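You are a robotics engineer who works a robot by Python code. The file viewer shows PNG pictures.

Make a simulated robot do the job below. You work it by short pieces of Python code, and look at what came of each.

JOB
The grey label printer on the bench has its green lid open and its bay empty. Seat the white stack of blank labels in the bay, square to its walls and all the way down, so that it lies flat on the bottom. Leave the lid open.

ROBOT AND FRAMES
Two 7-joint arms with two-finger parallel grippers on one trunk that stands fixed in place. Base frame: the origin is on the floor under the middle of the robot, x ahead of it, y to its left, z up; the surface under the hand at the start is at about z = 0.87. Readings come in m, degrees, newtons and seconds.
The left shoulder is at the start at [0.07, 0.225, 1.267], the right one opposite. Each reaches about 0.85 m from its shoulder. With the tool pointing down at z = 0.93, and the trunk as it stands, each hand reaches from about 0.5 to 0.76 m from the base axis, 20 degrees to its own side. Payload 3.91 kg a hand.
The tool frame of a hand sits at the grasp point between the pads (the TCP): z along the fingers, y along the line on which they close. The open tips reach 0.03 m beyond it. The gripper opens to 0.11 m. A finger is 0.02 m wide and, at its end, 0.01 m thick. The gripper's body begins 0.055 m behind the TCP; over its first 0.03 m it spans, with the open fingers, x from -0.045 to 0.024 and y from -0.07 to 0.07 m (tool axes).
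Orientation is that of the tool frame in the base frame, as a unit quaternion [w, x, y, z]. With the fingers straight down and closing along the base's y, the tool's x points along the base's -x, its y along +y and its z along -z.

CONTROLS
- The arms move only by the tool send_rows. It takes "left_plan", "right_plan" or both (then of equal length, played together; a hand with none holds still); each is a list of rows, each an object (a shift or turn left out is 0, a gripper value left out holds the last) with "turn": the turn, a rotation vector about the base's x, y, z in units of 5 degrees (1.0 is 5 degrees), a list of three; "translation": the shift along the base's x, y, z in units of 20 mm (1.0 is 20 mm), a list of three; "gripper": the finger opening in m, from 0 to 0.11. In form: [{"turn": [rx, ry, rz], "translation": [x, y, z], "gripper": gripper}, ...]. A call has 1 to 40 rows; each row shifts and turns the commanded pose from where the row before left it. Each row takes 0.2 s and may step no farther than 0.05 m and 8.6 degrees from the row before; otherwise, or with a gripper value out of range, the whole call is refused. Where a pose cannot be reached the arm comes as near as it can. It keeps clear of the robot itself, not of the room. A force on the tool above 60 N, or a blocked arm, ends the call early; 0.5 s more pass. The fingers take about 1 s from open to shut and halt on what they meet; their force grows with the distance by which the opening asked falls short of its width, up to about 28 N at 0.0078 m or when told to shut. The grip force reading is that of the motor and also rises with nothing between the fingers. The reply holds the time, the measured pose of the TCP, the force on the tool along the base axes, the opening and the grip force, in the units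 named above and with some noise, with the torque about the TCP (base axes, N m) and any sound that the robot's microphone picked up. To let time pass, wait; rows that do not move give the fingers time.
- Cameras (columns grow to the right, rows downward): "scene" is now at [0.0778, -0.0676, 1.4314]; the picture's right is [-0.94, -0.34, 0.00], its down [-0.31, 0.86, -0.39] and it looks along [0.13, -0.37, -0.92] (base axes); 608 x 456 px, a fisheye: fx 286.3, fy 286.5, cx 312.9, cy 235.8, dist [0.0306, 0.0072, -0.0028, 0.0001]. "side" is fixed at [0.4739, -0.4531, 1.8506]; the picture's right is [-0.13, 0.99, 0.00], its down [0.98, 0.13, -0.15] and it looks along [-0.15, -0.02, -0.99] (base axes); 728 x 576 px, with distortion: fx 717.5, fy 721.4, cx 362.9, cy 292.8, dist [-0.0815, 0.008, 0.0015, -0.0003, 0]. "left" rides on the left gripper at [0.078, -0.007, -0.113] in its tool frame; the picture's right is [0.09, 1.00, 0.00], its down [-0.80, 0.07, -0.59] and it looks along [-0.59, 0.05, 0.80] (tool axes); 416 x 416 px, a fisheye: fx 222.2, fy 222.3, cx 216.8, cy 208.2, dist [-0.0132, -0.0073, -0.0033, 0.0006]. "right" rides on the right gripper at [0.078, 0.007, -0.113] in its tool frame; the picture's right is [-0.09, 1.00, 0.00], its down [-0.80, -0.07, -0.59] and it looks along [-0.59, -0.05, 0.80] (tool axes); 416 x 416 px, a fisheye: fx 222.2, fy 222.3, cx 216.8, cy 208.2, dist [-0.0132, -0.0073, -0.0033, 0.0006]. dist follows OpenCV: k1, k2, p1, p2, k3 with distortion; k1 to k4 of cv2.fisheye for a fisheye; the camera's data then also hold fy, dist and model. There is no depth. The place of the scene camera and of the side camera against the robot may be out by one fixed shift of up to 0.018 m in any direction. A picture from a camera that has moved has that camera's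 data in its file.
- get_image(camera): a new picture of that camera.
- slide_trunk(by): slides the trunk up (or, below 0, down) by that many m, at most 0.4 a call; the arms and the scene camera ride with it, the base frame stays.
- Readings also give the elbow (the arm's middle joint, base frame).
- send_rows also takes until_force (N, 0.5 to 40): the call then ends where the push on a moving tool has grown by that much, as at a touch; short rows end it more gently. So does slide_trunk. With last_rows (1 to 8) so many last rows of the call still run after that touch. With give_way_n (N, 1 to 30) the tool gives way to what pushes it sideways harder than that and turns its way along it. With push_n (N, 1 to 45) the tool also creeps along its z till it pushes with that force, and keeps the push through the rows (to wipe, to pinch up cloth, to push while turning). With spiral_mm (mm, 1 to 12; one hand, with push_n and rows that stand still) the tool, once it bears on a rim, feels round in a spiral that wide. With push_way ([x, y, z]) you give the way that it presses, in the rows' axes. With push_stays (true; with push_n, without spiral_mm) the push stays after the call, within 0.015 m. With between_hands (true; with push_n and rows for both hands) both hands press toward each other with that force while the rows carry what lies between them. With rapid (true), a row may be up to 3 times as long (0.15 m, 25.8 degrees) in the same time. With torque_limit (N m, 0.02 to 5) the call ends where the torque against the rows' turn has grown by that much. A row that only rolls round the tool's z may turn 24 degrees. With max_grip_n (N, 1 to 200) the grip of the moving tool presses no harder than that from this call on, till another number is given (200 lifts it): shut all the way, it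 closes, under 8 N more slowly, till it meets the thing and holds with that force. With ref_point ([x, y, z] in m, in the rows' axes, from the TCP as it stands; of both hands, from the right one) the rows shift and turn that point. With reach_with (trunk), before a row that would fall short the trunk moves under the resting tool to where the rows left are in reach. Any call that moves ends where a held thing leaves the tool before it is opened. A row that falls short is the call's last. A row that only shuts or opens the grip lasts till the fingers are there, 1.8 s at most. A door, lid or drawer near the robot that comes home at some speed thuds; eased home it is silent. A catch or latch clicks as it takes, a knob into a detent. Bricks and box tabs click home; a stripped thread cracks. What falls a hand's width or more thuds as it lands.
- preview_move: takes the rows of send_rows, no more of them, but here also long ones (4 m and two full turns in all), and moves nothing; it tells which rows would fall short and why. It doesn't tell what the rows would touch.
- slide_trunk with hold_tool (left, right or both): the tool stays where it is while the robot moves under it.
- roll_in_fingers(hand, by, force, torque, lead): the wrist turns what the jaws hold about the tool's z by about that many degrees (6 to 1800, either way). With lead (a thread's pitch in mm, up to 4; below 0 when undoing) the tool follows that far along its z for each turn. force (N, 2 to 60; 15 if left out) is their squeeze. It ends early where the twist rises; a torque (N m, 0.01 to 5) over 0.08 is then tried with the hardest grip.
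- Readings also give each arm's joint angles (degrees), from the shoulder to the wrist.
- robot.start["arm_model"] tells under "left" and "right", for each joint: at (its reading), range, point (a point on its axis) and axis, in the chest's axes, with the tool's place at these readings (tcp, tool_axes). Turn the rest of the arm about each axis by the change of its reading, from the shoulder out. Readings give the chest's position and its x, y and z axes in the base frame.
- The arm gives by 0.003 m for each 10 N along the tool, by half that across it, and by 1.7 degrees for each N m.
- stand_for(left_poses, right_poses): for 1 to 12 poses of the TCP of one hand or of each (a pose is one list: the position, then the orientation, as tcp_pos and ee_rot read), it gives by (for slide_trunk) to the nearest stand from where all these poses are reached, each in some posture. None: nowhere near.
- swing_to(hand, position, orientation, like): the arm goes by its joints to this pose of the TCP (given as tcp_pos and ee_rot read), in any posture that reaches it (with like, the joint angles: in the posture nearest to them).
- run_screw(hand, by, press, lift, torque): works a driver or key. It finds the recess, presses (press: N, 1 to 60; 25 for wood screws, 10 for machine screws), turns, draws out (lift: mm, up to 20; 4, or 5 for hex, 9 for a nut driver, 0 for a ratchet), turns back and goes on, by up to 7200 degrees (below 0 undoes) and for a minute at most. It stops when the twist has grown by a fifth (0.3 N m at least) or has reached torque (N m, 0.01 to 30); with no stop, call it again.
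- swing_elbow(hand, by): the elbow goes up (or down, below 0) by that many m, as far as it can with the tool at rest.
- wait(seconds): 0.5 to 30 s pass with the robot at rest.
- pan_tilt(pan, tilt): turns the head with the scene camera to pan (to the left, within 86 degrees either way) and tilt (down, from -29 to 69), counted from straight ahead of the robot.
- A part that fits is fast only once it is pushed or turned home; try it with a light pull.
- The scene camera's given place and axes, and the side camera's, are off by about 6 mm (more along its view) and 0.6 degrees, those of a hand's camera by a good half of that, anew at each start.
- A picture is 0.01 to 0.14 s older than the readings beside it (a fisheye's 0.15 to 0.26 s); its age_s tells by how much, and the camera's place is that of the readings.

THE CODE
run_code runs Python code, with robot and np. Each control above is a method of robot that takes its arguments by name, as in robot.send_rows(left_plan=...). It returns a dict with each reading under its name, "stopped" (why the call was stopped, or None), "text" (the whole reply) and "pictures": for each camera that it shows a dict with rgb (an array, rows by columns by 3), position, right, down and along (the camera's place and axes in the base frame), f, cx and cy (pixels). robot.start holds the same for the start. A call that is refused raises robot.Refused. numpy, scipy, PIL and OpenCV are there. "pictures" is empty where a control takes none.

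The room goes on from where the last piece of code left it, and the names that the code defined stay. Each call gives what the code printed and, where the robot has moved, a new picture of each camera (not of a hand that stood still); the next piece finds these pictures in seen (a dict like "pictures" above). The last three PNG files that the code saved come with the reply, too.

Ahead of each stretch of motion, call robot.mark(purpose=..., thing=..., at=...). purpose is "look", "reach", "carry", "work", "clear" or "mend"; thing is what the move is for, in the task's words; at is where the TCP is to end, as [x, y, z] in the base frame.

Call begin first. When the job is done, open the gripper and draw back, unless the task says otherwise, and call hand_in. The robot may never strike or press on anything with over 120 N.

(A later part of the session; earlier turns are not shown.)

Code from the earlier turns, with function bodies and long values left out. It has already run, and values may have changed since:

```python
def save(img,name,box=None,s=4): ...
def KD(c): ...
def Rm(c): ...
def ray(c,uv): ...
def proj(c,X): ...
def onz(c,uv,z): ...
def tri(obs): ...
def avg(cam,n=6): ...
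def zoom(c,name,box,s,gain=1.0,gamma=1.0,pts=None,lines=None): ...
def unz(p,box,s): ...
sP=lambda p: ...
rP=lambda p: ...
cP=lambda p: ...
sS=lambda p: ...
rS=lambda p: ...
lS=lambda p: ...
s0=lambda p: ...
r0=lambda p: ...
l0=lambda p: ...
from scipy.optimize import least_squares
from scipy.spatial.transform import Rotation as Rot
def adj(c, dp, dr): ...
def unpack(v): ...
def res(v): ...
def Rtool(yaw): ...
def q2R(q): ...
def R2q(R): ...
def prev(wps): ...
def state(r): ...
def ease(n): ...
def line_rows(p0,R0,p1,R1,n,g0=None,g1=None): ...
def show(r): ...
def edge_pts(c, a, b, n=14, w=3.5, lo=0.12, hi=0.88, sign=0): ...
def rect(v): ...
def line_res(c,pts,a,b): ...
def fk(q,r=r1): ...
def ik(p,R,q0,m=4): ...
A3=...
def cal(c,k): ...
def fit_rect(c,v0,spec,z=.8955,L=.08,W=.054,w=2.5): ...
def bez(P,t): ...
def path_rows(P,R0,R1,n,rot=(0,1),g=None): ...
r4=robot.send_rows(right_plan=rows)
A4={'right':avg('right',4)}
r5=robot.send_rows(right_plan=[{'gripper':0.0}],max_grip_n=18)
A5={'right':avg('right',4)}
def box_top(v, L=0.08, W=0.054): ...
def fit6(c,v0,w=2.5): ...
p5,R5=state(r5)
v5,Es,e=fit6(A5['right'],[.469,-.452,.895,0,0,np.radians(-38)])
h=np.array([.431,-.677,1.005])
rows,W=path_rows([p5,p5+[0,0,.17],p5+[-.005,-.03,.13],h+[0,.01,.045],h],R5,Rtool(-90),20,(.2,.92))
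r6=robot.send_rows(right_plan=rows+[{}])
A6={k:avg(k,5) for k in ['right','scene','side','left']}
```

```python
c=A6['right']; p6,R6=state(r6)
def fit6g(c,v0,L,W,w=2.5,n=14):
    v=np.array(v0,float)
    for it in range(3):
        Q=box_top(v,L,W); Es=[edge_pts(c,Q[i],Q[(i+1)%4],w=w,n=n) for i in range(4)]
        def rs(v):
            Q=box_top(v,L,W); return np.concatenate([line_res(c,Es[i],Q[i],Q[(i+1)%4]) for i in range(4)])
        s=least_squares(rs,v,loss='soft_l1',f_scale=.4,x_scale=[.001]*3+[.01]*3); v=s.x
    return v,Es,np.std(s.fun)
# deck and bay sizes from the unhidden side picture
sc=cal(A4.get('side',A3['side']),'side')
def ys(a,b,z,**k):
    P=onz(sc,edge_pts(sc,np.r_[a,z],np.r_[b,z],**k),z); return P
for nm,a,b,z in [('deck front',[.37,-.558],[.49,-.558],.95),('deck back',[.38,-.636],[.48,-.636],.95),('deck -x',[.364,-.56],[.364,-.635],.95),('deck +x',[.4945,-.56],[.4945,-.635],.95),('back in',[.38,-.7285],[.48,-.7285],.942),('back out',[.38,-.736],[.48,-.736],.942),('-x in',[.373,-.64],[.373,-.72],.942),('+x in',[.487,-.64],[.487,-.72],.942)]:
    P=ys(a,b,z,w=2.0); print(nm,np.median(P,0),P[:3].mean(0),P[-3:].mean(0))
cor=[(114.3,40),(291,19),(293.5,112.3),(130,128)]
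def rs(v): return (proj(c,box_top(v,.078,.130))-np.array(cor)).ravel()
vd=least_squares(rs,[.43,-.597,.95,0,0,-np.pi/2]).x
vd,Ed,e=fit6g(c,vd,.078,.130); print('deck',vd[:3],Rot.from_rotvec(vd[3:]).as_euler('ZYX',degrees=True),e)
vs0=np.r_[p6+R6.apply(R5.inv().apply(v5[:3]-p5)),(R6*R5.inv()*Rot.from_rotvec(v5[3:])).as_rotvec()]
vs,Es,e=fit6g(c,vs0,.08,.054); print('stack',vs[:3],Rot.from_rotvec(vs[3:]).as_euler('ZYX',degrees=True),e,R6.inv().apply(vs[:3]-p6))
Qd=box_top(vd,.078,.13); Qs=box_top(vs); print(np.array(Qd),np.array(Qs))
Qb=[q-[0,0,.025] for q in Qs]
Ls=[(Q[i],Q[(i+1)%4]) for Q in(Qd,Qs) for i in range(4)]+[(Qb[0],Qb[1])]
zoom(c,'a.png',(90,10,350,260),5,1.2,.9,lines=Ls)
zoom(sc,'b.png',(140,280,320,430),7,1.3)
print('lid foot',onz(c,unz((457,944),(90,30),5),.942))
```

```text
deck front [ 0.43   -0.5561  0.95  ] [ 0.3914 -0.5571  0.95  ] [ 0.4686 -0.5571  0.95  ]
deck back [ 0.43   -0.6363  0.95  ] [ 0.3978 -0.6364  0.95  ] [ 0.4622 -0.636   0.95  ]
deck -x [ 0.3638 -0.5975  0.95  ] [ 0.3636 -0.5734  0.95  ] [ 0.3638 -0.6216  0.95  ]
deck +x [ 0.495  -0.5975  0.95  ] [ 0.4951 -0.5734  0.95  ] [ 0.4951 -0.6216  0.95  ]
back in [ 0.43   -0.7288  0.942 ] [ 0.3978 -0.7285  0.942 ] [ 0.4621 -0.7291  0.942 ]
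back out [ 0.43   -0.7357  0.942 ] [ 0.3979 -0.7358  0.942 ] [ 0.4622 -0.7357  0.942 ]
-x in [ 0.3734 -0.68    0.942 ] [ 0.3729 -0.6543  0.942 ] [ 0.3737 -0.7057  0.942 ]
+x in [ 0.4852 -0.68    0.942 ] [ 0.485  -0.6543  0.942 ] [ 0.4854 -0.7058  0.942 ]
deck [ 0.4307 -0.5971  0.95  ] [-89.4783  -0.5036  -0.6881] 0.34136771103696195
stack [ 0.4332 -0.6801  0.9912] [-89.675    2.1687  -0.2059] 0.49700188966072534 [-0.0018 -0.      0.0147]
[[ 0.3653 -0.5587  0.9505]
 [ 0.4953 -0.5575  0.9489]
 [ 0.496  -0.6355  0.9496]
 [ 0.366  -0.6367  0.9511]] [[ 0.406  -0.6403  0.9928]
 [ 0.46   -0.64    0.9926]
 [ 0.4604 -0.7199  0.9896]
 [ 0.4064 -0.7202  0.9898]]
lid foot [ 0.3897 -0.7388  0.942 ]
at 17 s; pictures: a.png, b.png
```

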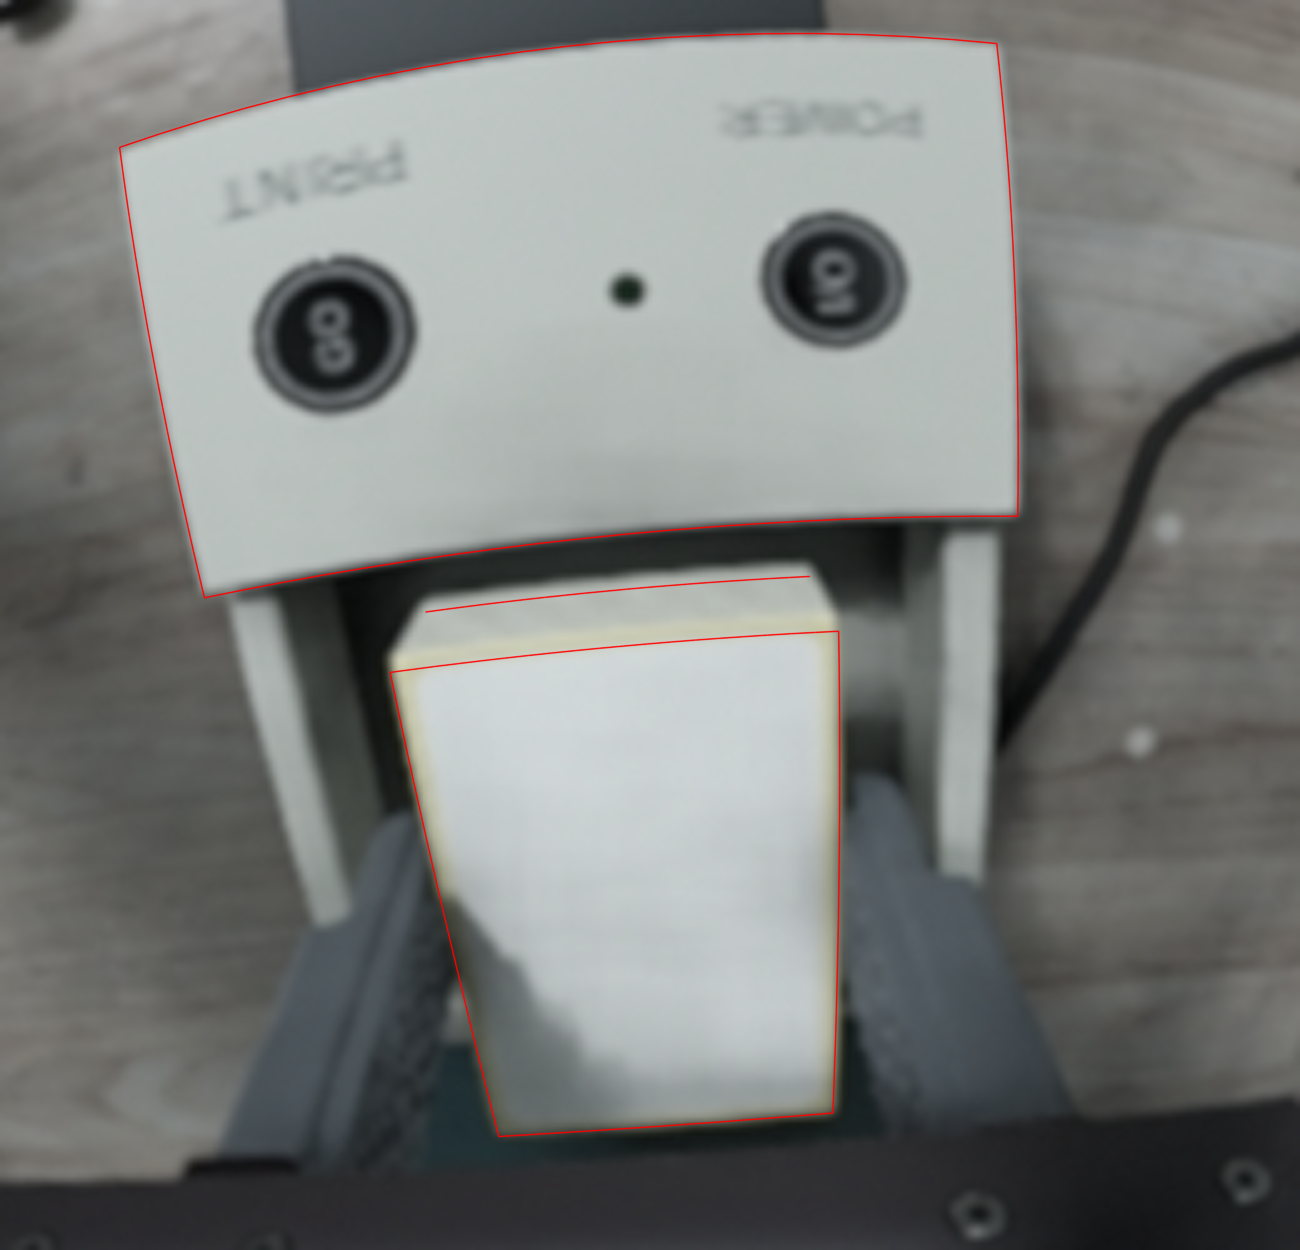

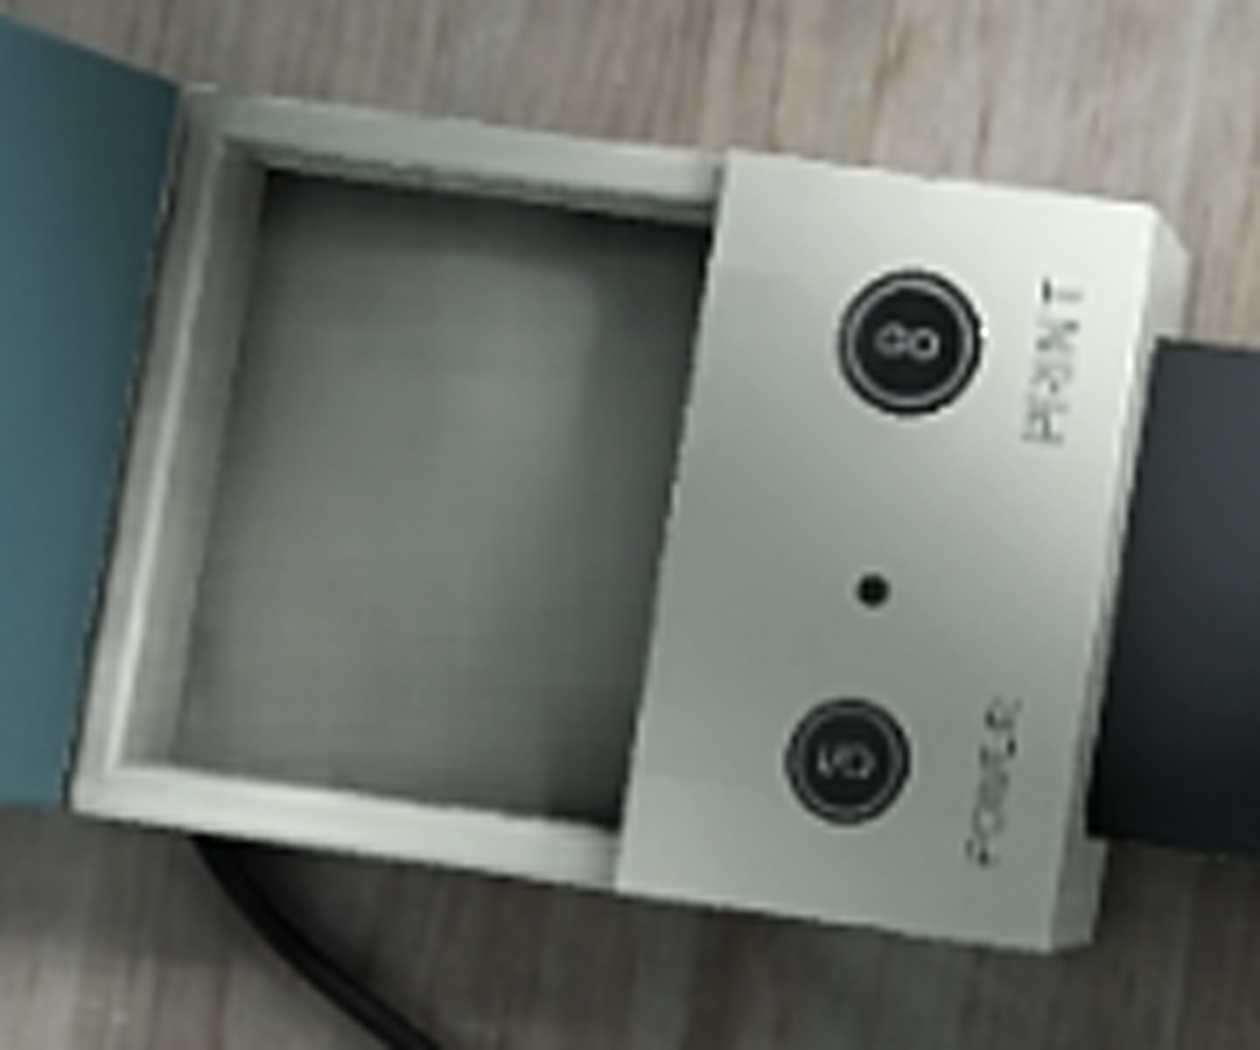

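```python
cb=dict(c); ratio=c['flt'][...,2]/(c['flt'][...,:2].mean(2)+1)*200; cb['flt']=np.dstack([ratio]*3)
cB=dict(c); cB['flt']=np.dstack([c['flt'][...,2]]*3)
v=vs0.copy(); v[:3]=vs[:3]
for it in range(3):
    Qi=box_top(v,.076,.050); Qo=box_top(v)
    Ei=[edge_pts(cB,Qi[0],Qi[1],w=2.5),edge_pts(cB,Qi[1],Qi[2],w=1.6,lo=.08,hi=.7),None,edge_pts(cB,Qi[3],Qi[0],w=1.6,lo=.6,hi=.92)]
    Eo=[None]+[edge_pts(c,Qo[i],Qo[(i+1)%4]) for i in(1,2,3)]
    def rs(x):
        vv=np.r_[x[:3],(Rot.from_euler('z',x[3])*Rot.from_rotvec(vs0[3:])).as_rotvec()]; Qi=box_top(vv,.076,.050); Qo=box_top(vv)
        return np.concatenate([line_res(c,E_[i],Q[i],Q[(i+1)%4]) for E_,Q in((Ei,Qi),(Eo,Qo)) for i in range(4) if E_[i] is not None])
    s=least_squares(rs,np.r_[v[:3],0],loss='soft_l1',f_scale=.4,x_scale=.001); x=s.x
    v=np.r_[x[:3],(Rot.from_euler('z',x[3])*Rot.from_rotvec(vs0[3:])).as_rotvec()]
print(v[:3],Rot.from_rotvec(v[3:]).as_euler('ZYX',degrees=True),np.std(s.fun))
Rd=Rot.from_rotvec(vd[3:]); print('stack in deck frame',Rd.inv().apply(v[:3]-vd[:3]),' wanted x',.039+.046)
d=np.array([-.002,-.002,0])
rows=[{'translation':((d*k+[0,0,-.005])/.02).tolist(),'turn':[0,0,.3*k/5]} for k in (.5,.5)]+[{'translation':[0,0,-.25]} for i in range(11)]
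print(robot.preview_move(right_plan=rows)['text'])
```

```text
[ 0.4333 -0.6783  0.9921] [-89.4814  -0.109   -1.3395] 0.9121589213552385
stack in deck frame [0.0815 0.0014 0.0413]  wanted x 0.08499999999999999
every row is in reach
at 17 s; pictures: scene, side
```

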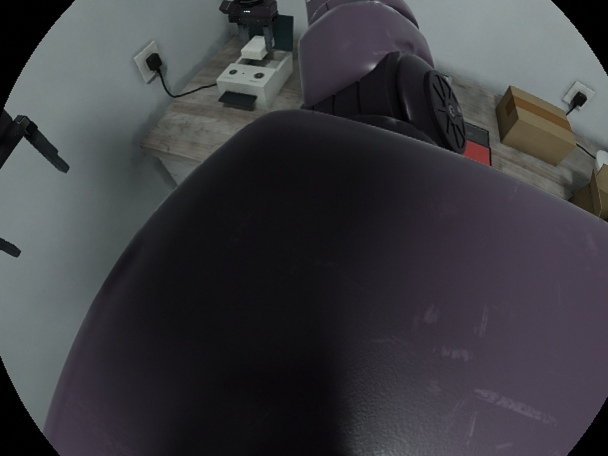

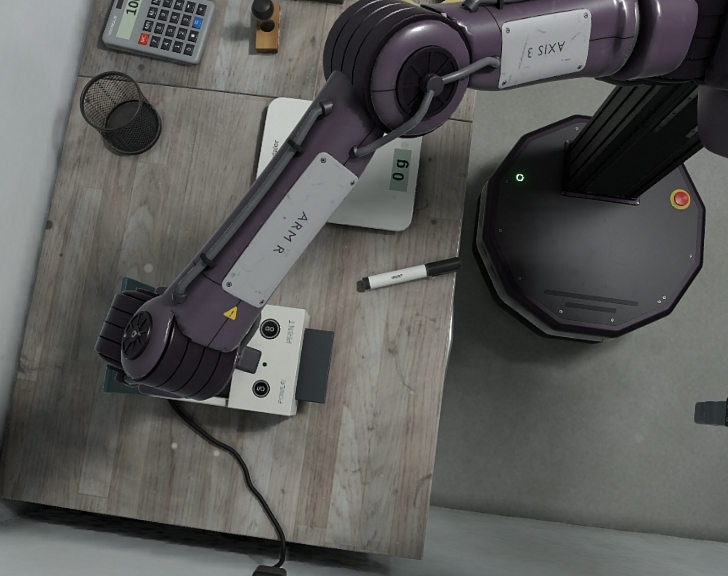

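```python
d=np.array([-.0015,-.0033,0])
rows=[{'translation':((d*k+[0,0,-.0045])/.02).tolist(),'turn':[0,0,.2*k/5]} for k in (.5,.5)]+[{'translation':[0,0,-.245]} for i in range(8)]+[{'translation':[0,0,-.125]} for i in range(7)]
robot.mark(purpose='carry',thing='white stack of blank labels',at=[.4315,-.6815,.95])
r7=robot.send_rows(right_plan=rows,until_force=4); show(r7)
A7={k:avg(k,5) for k in ['right','scene']}
zoom(A7['right'],'a.png',(70,30,370,270),4.5,1.3,.85)
zoom(A7['scene'],'b.png',(200,0,320,120),9,1.5,.9)
```

```text
stopped stopped in row 17 (right hand): the force on the tool changed by as much as was asked; the commanded pose now lies on the row's line, as far along as the tool got
t: 20.9
right_tcp_pos: [0.4338, -0.6815, 0.9451]
right_ee_rot: [0.0, 0.706, 0.708, -0.003]
right_contact_force: [-0.1, -0.5, -1.1]
right_wrist_torque: [0.0, -0.03, -0.01]
right_gripper_width: 0.0534
right_finger_force: 15.8
right_joint angles: [-54.2, 120.9, 9.7, 51.9, -59.2, 42.3, 172.0]
right_elbow: [0.2082, -0.4797, 1.288]
right joints allow a turn about the tool's z of: [10.0, -360.0]
trunk travel left (down, up): [-0.709, 0.231]
chest position: [0.0045, -0.003, 1.2135]
chest axes: [[1.0, 0.0001, -0.004], [-0.0001, 1.0, 0.0032], [0.004, -0.0032, 1.0]]
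head pan, tilt: [-70.2, 66.6]
stopped in row 17 (right hand): the force on the tool changed by as much as was asked; the commanded pose now lies on the row's line, as far along as the tool got
at 21 s; pictures: scene, right, side, a.png, b.png
```

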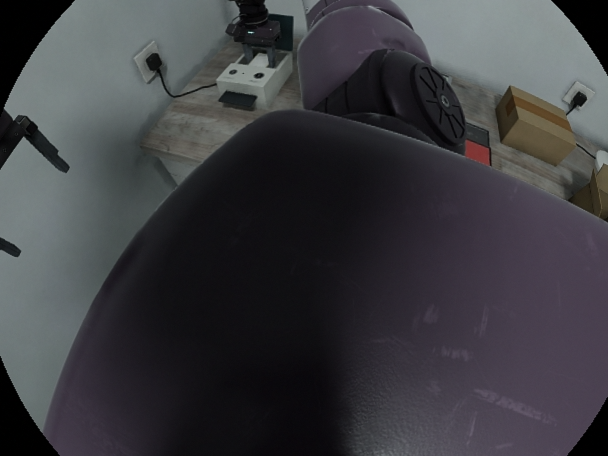

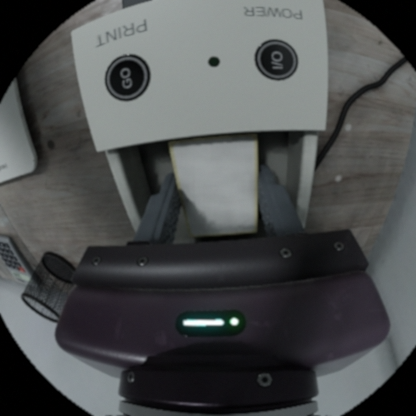

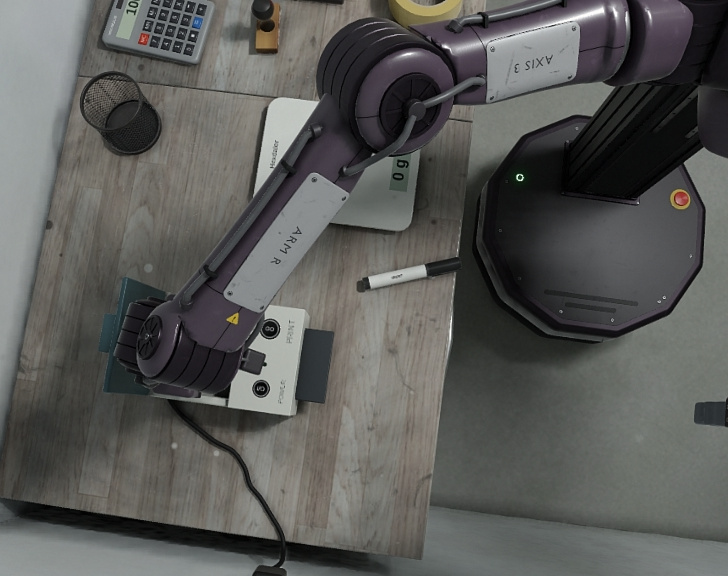

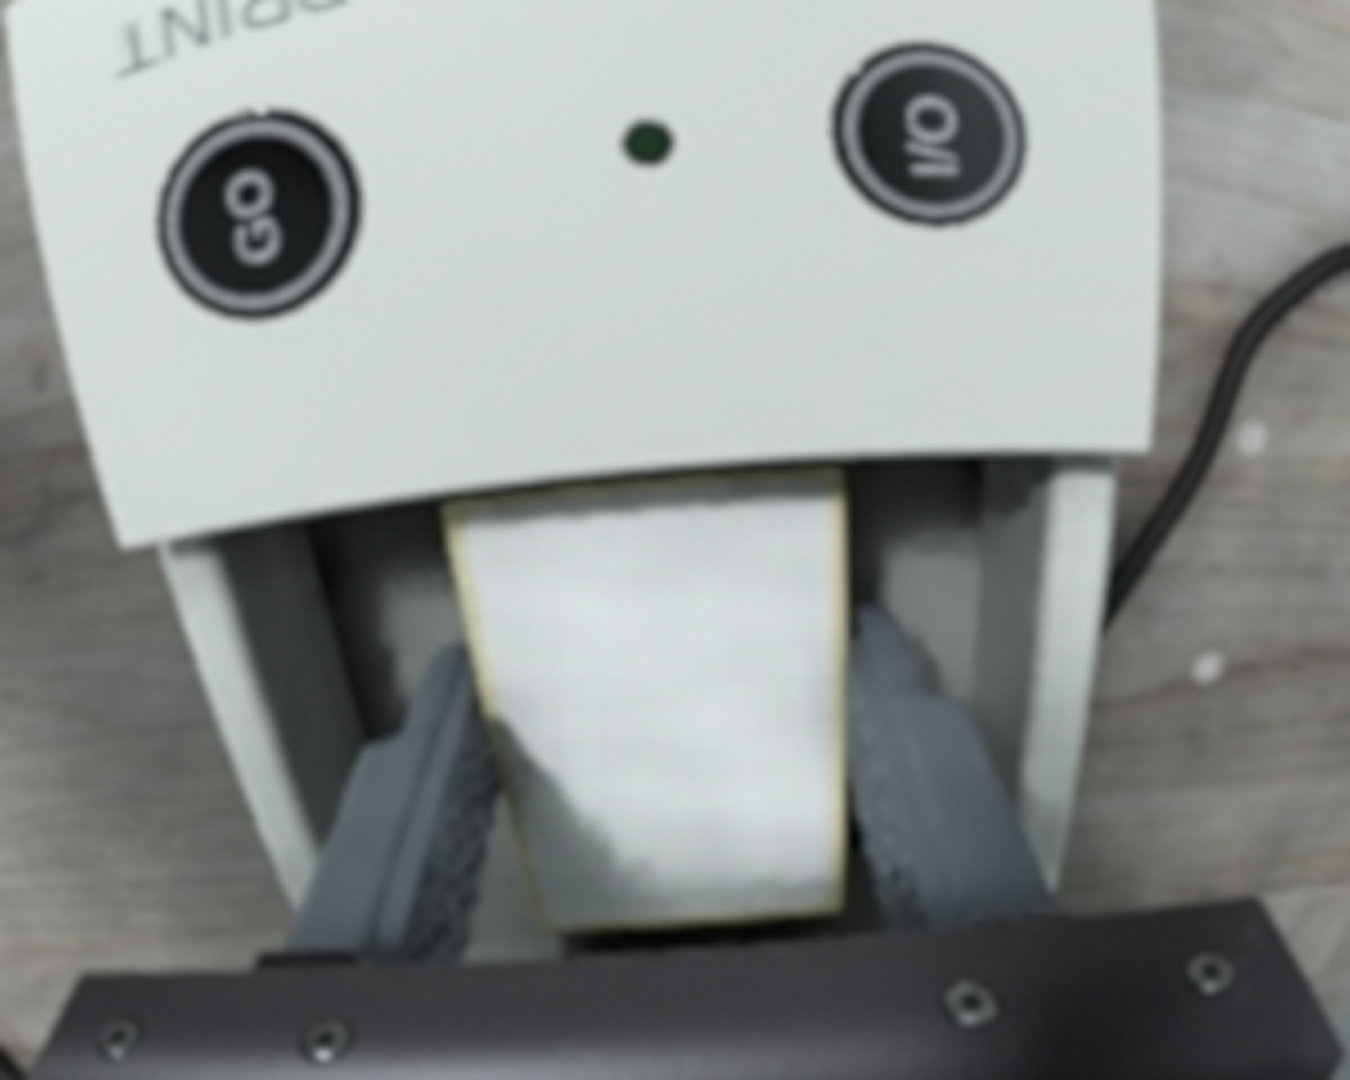

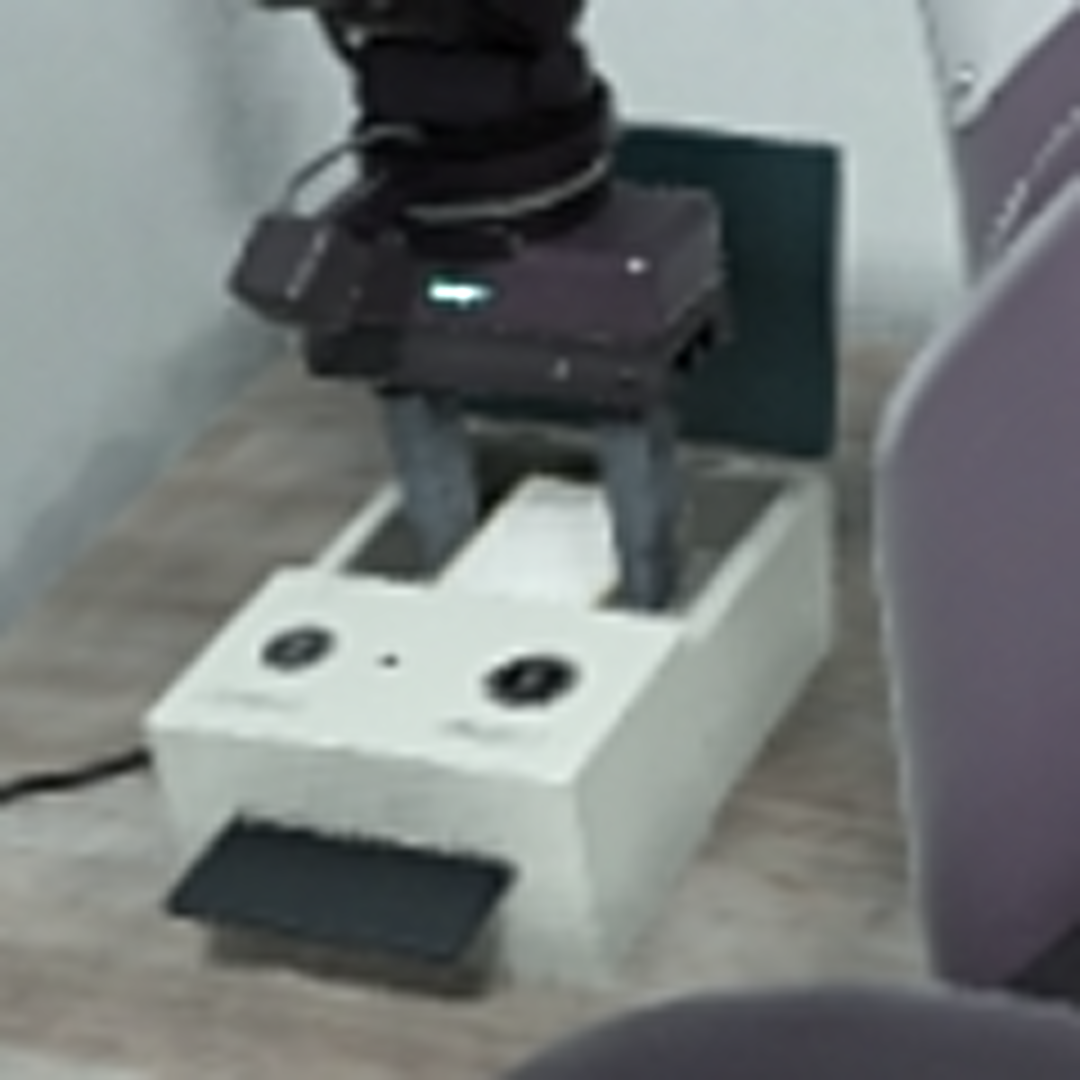

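```python
p7,R7=state(r7); e_=np.array([.42,-.49,1.09])
rows,W=path_rows([p7,p7+[0,0,.13],p7+[0,0,.15],e_],R7,Rtool(-55),16,(.35,1))
print(W[:8]); pv=robot.preview_move(right_plan=rows)['text']; print(pv)
robot.mark(purpose='clear',thing='white stack of blank labels',at=e_.tolist())
r8=robot.send_rows(right_plan=[{'gripper':.064}]); show(r8)
if r8['right_gripper_width']>.06 and 'every row is in reach' in pv:
    r9=robot.send_rows(right_plan=rows); show(r9)
    A9={k:avg(k,5) for k in ['right','scene','side']}
    zoom(A9['side'],'a.png',(90,265,350,430),5,1.2)
    zoom(A9['scene'],'b.png',(200,0,320,120),9,1.5,.9)
```

```text
[[ 0.4338 -0.6815  0.9451]
 [ 0.4338 -0.6815  0.948 ]
 [ 0.4338 -0.6815  0.9566]
 [ 0.4338 -0.6814  0.9705]
 [ 0.4338 -0.6811  0.9892]
 [ 0.4337 -0.6798  1.012 ]
 [ 0.4334 -0.6756  1.0377]
 [ 0.4325 -0.6631  1.0627]]
every row is in reach
stopped None
t: 21.8
right_tcp_pos: [0.4329, -0.6803, 0.9445]
right_ee_rot: [-0.002, 0.707, 0.707, -0.003]
right_contact_force: [-0.6, 0.6, 0.9]
right_mean force: [0.03, 0.12, -0.22]
right_wrist_torque: [-0.01, 0.0, -0.01]
right_gripper_width: 0.0647
right_finger_force: 0.1
right_joint angles: [-54.5, 121.0, 9.7, 51.8, -59.1, 42.5, 172.1]
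right_elbow: [0.2082, -0.4797, 1.288]
right joints allow a turn about the tool's z of: [10.0, -360.0]
trunk travel left (down, up): [-0.709, 0.231]
chest position: [0.0042, -0.0029, 1.2136]
chest axes: [[1.0, 0.0, -0.0038], [0.0, 1.0, 0.003], [0.0038, -0.003, 1.0]]
head pan, tilt: [-70.2, 66.6]
stopped None
t: 26.0
right_tcp_pos: [0.4178, -0.4895, 1.0905]
right_ee_rot: [-0.001, 0.463, 0.887, -0.003]
right_contact_force: [0.6, 0.4, -1.1]
right_wrist_torque: [0.01, -0.03, 0.0]
right_gripper_width: 0.0647
right_finger_force: 0.0
right_joint angles: [-10.0, 127.8, 2.5, 96.7, -75.3, 35.4, 160.7]
right_elbow: [0.1237, -0.4603, 1.3926]
right joints allow a turn about the tool's z of: [10.0, -340.0]
trunk travel left (down, up): [-0.709, 0.231]
chest position: [0.0042, -0.0032, 1.2133]
chest axes: [[1.0, 0.0, -0.0035], [0.0, 1.0, 0.0024], [0.0035, -0.0024, 1.0]]
head pan, tilt: [-70.2, 66.6]
at 26 s; pictures: scene, right, side, a.png, b.png
```

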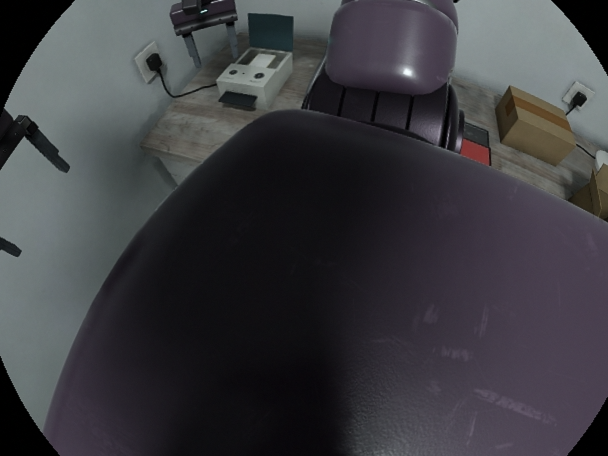

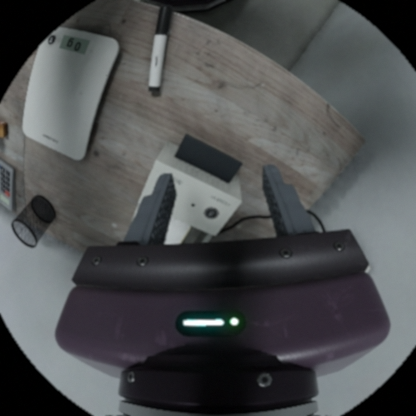

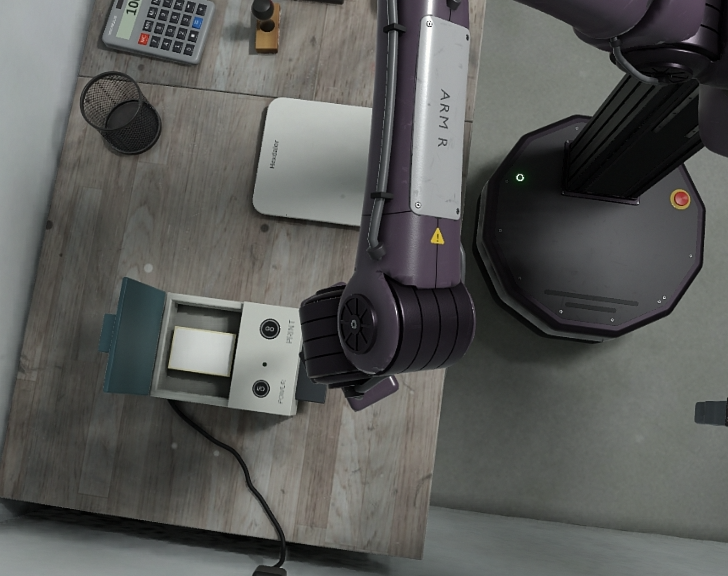

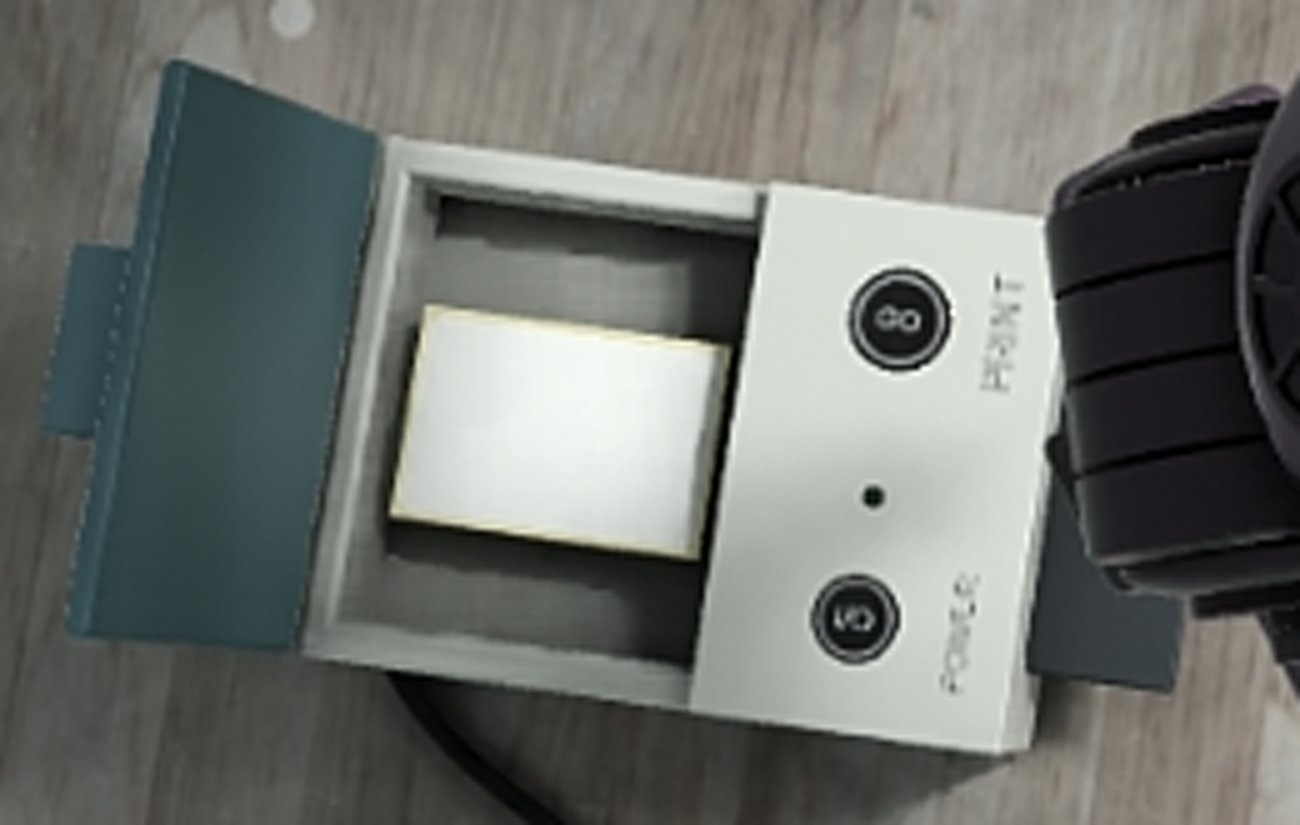

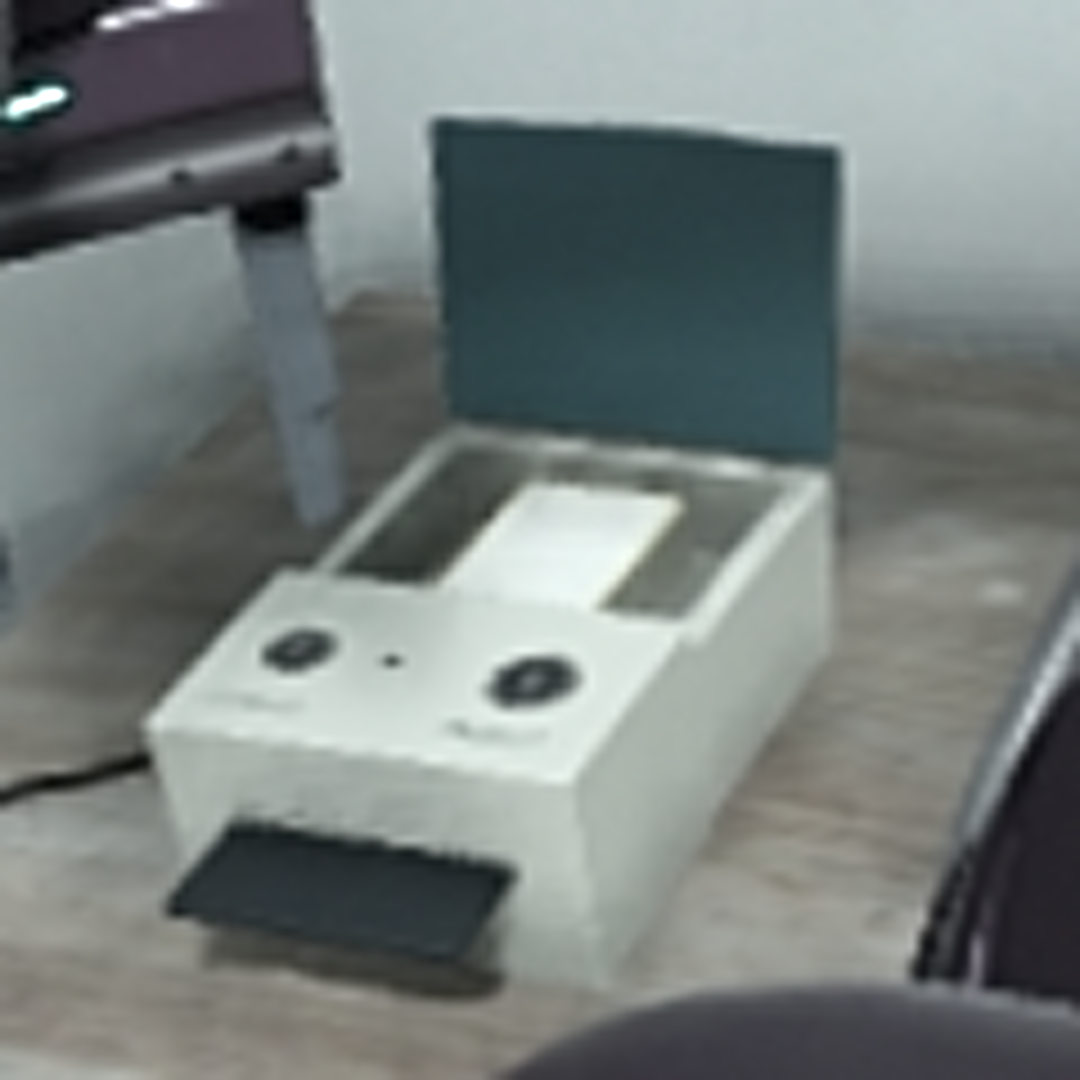

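```python
sc=cal(A9['side'],'side')
vf,_=fit_rect(sc,[.432,-.682,-np.pi/2],{i:(.1,.9) for i in (1,2,3)},z=.933)
print('gaps front/back mm',(-.6362-(vf[1]+.04))*1e3,((vf[1]-.04)+.7285)*1e3,'sides',(vf[0]-.027-.3734)*1e3,(.4852-vf[0]-.027)*1e3)
scn=cal(A9['scene'],'scene')
for a,b in [((425,305),(686,497)),((389,517),(528,483)),((388,137),(832,470))]:
    print(tri([(sc,unz(a,(90,265),5)),(scn,unz(b,(200,0),9))]))
```

```text
fit [ 0.4315 -0.6817] -89.72635361940914 0.1096197549050334
gaps front/back mm 5.468892583081031 6.831107416918947 sides 31.052585394016006 26.74741460598398
(array([ 0.4054, -0.7209,  0.9348]), [array([0.1, 0.3]), array([ 0.1, -0. ])])
(array([ 0.4593, -0.7213,  0.9323]), [array([0.3, 0.5]), array([ 0.3, -0.1])])
(array([ 0.3646, -0.7362,  0.9421]), [array([-0.2, -0.3]), array([-0.2,  0.1])])
at 26 s; pictures: none, as the robot has not moved
```

Request:
hand_in()

```text
Handed in.
```

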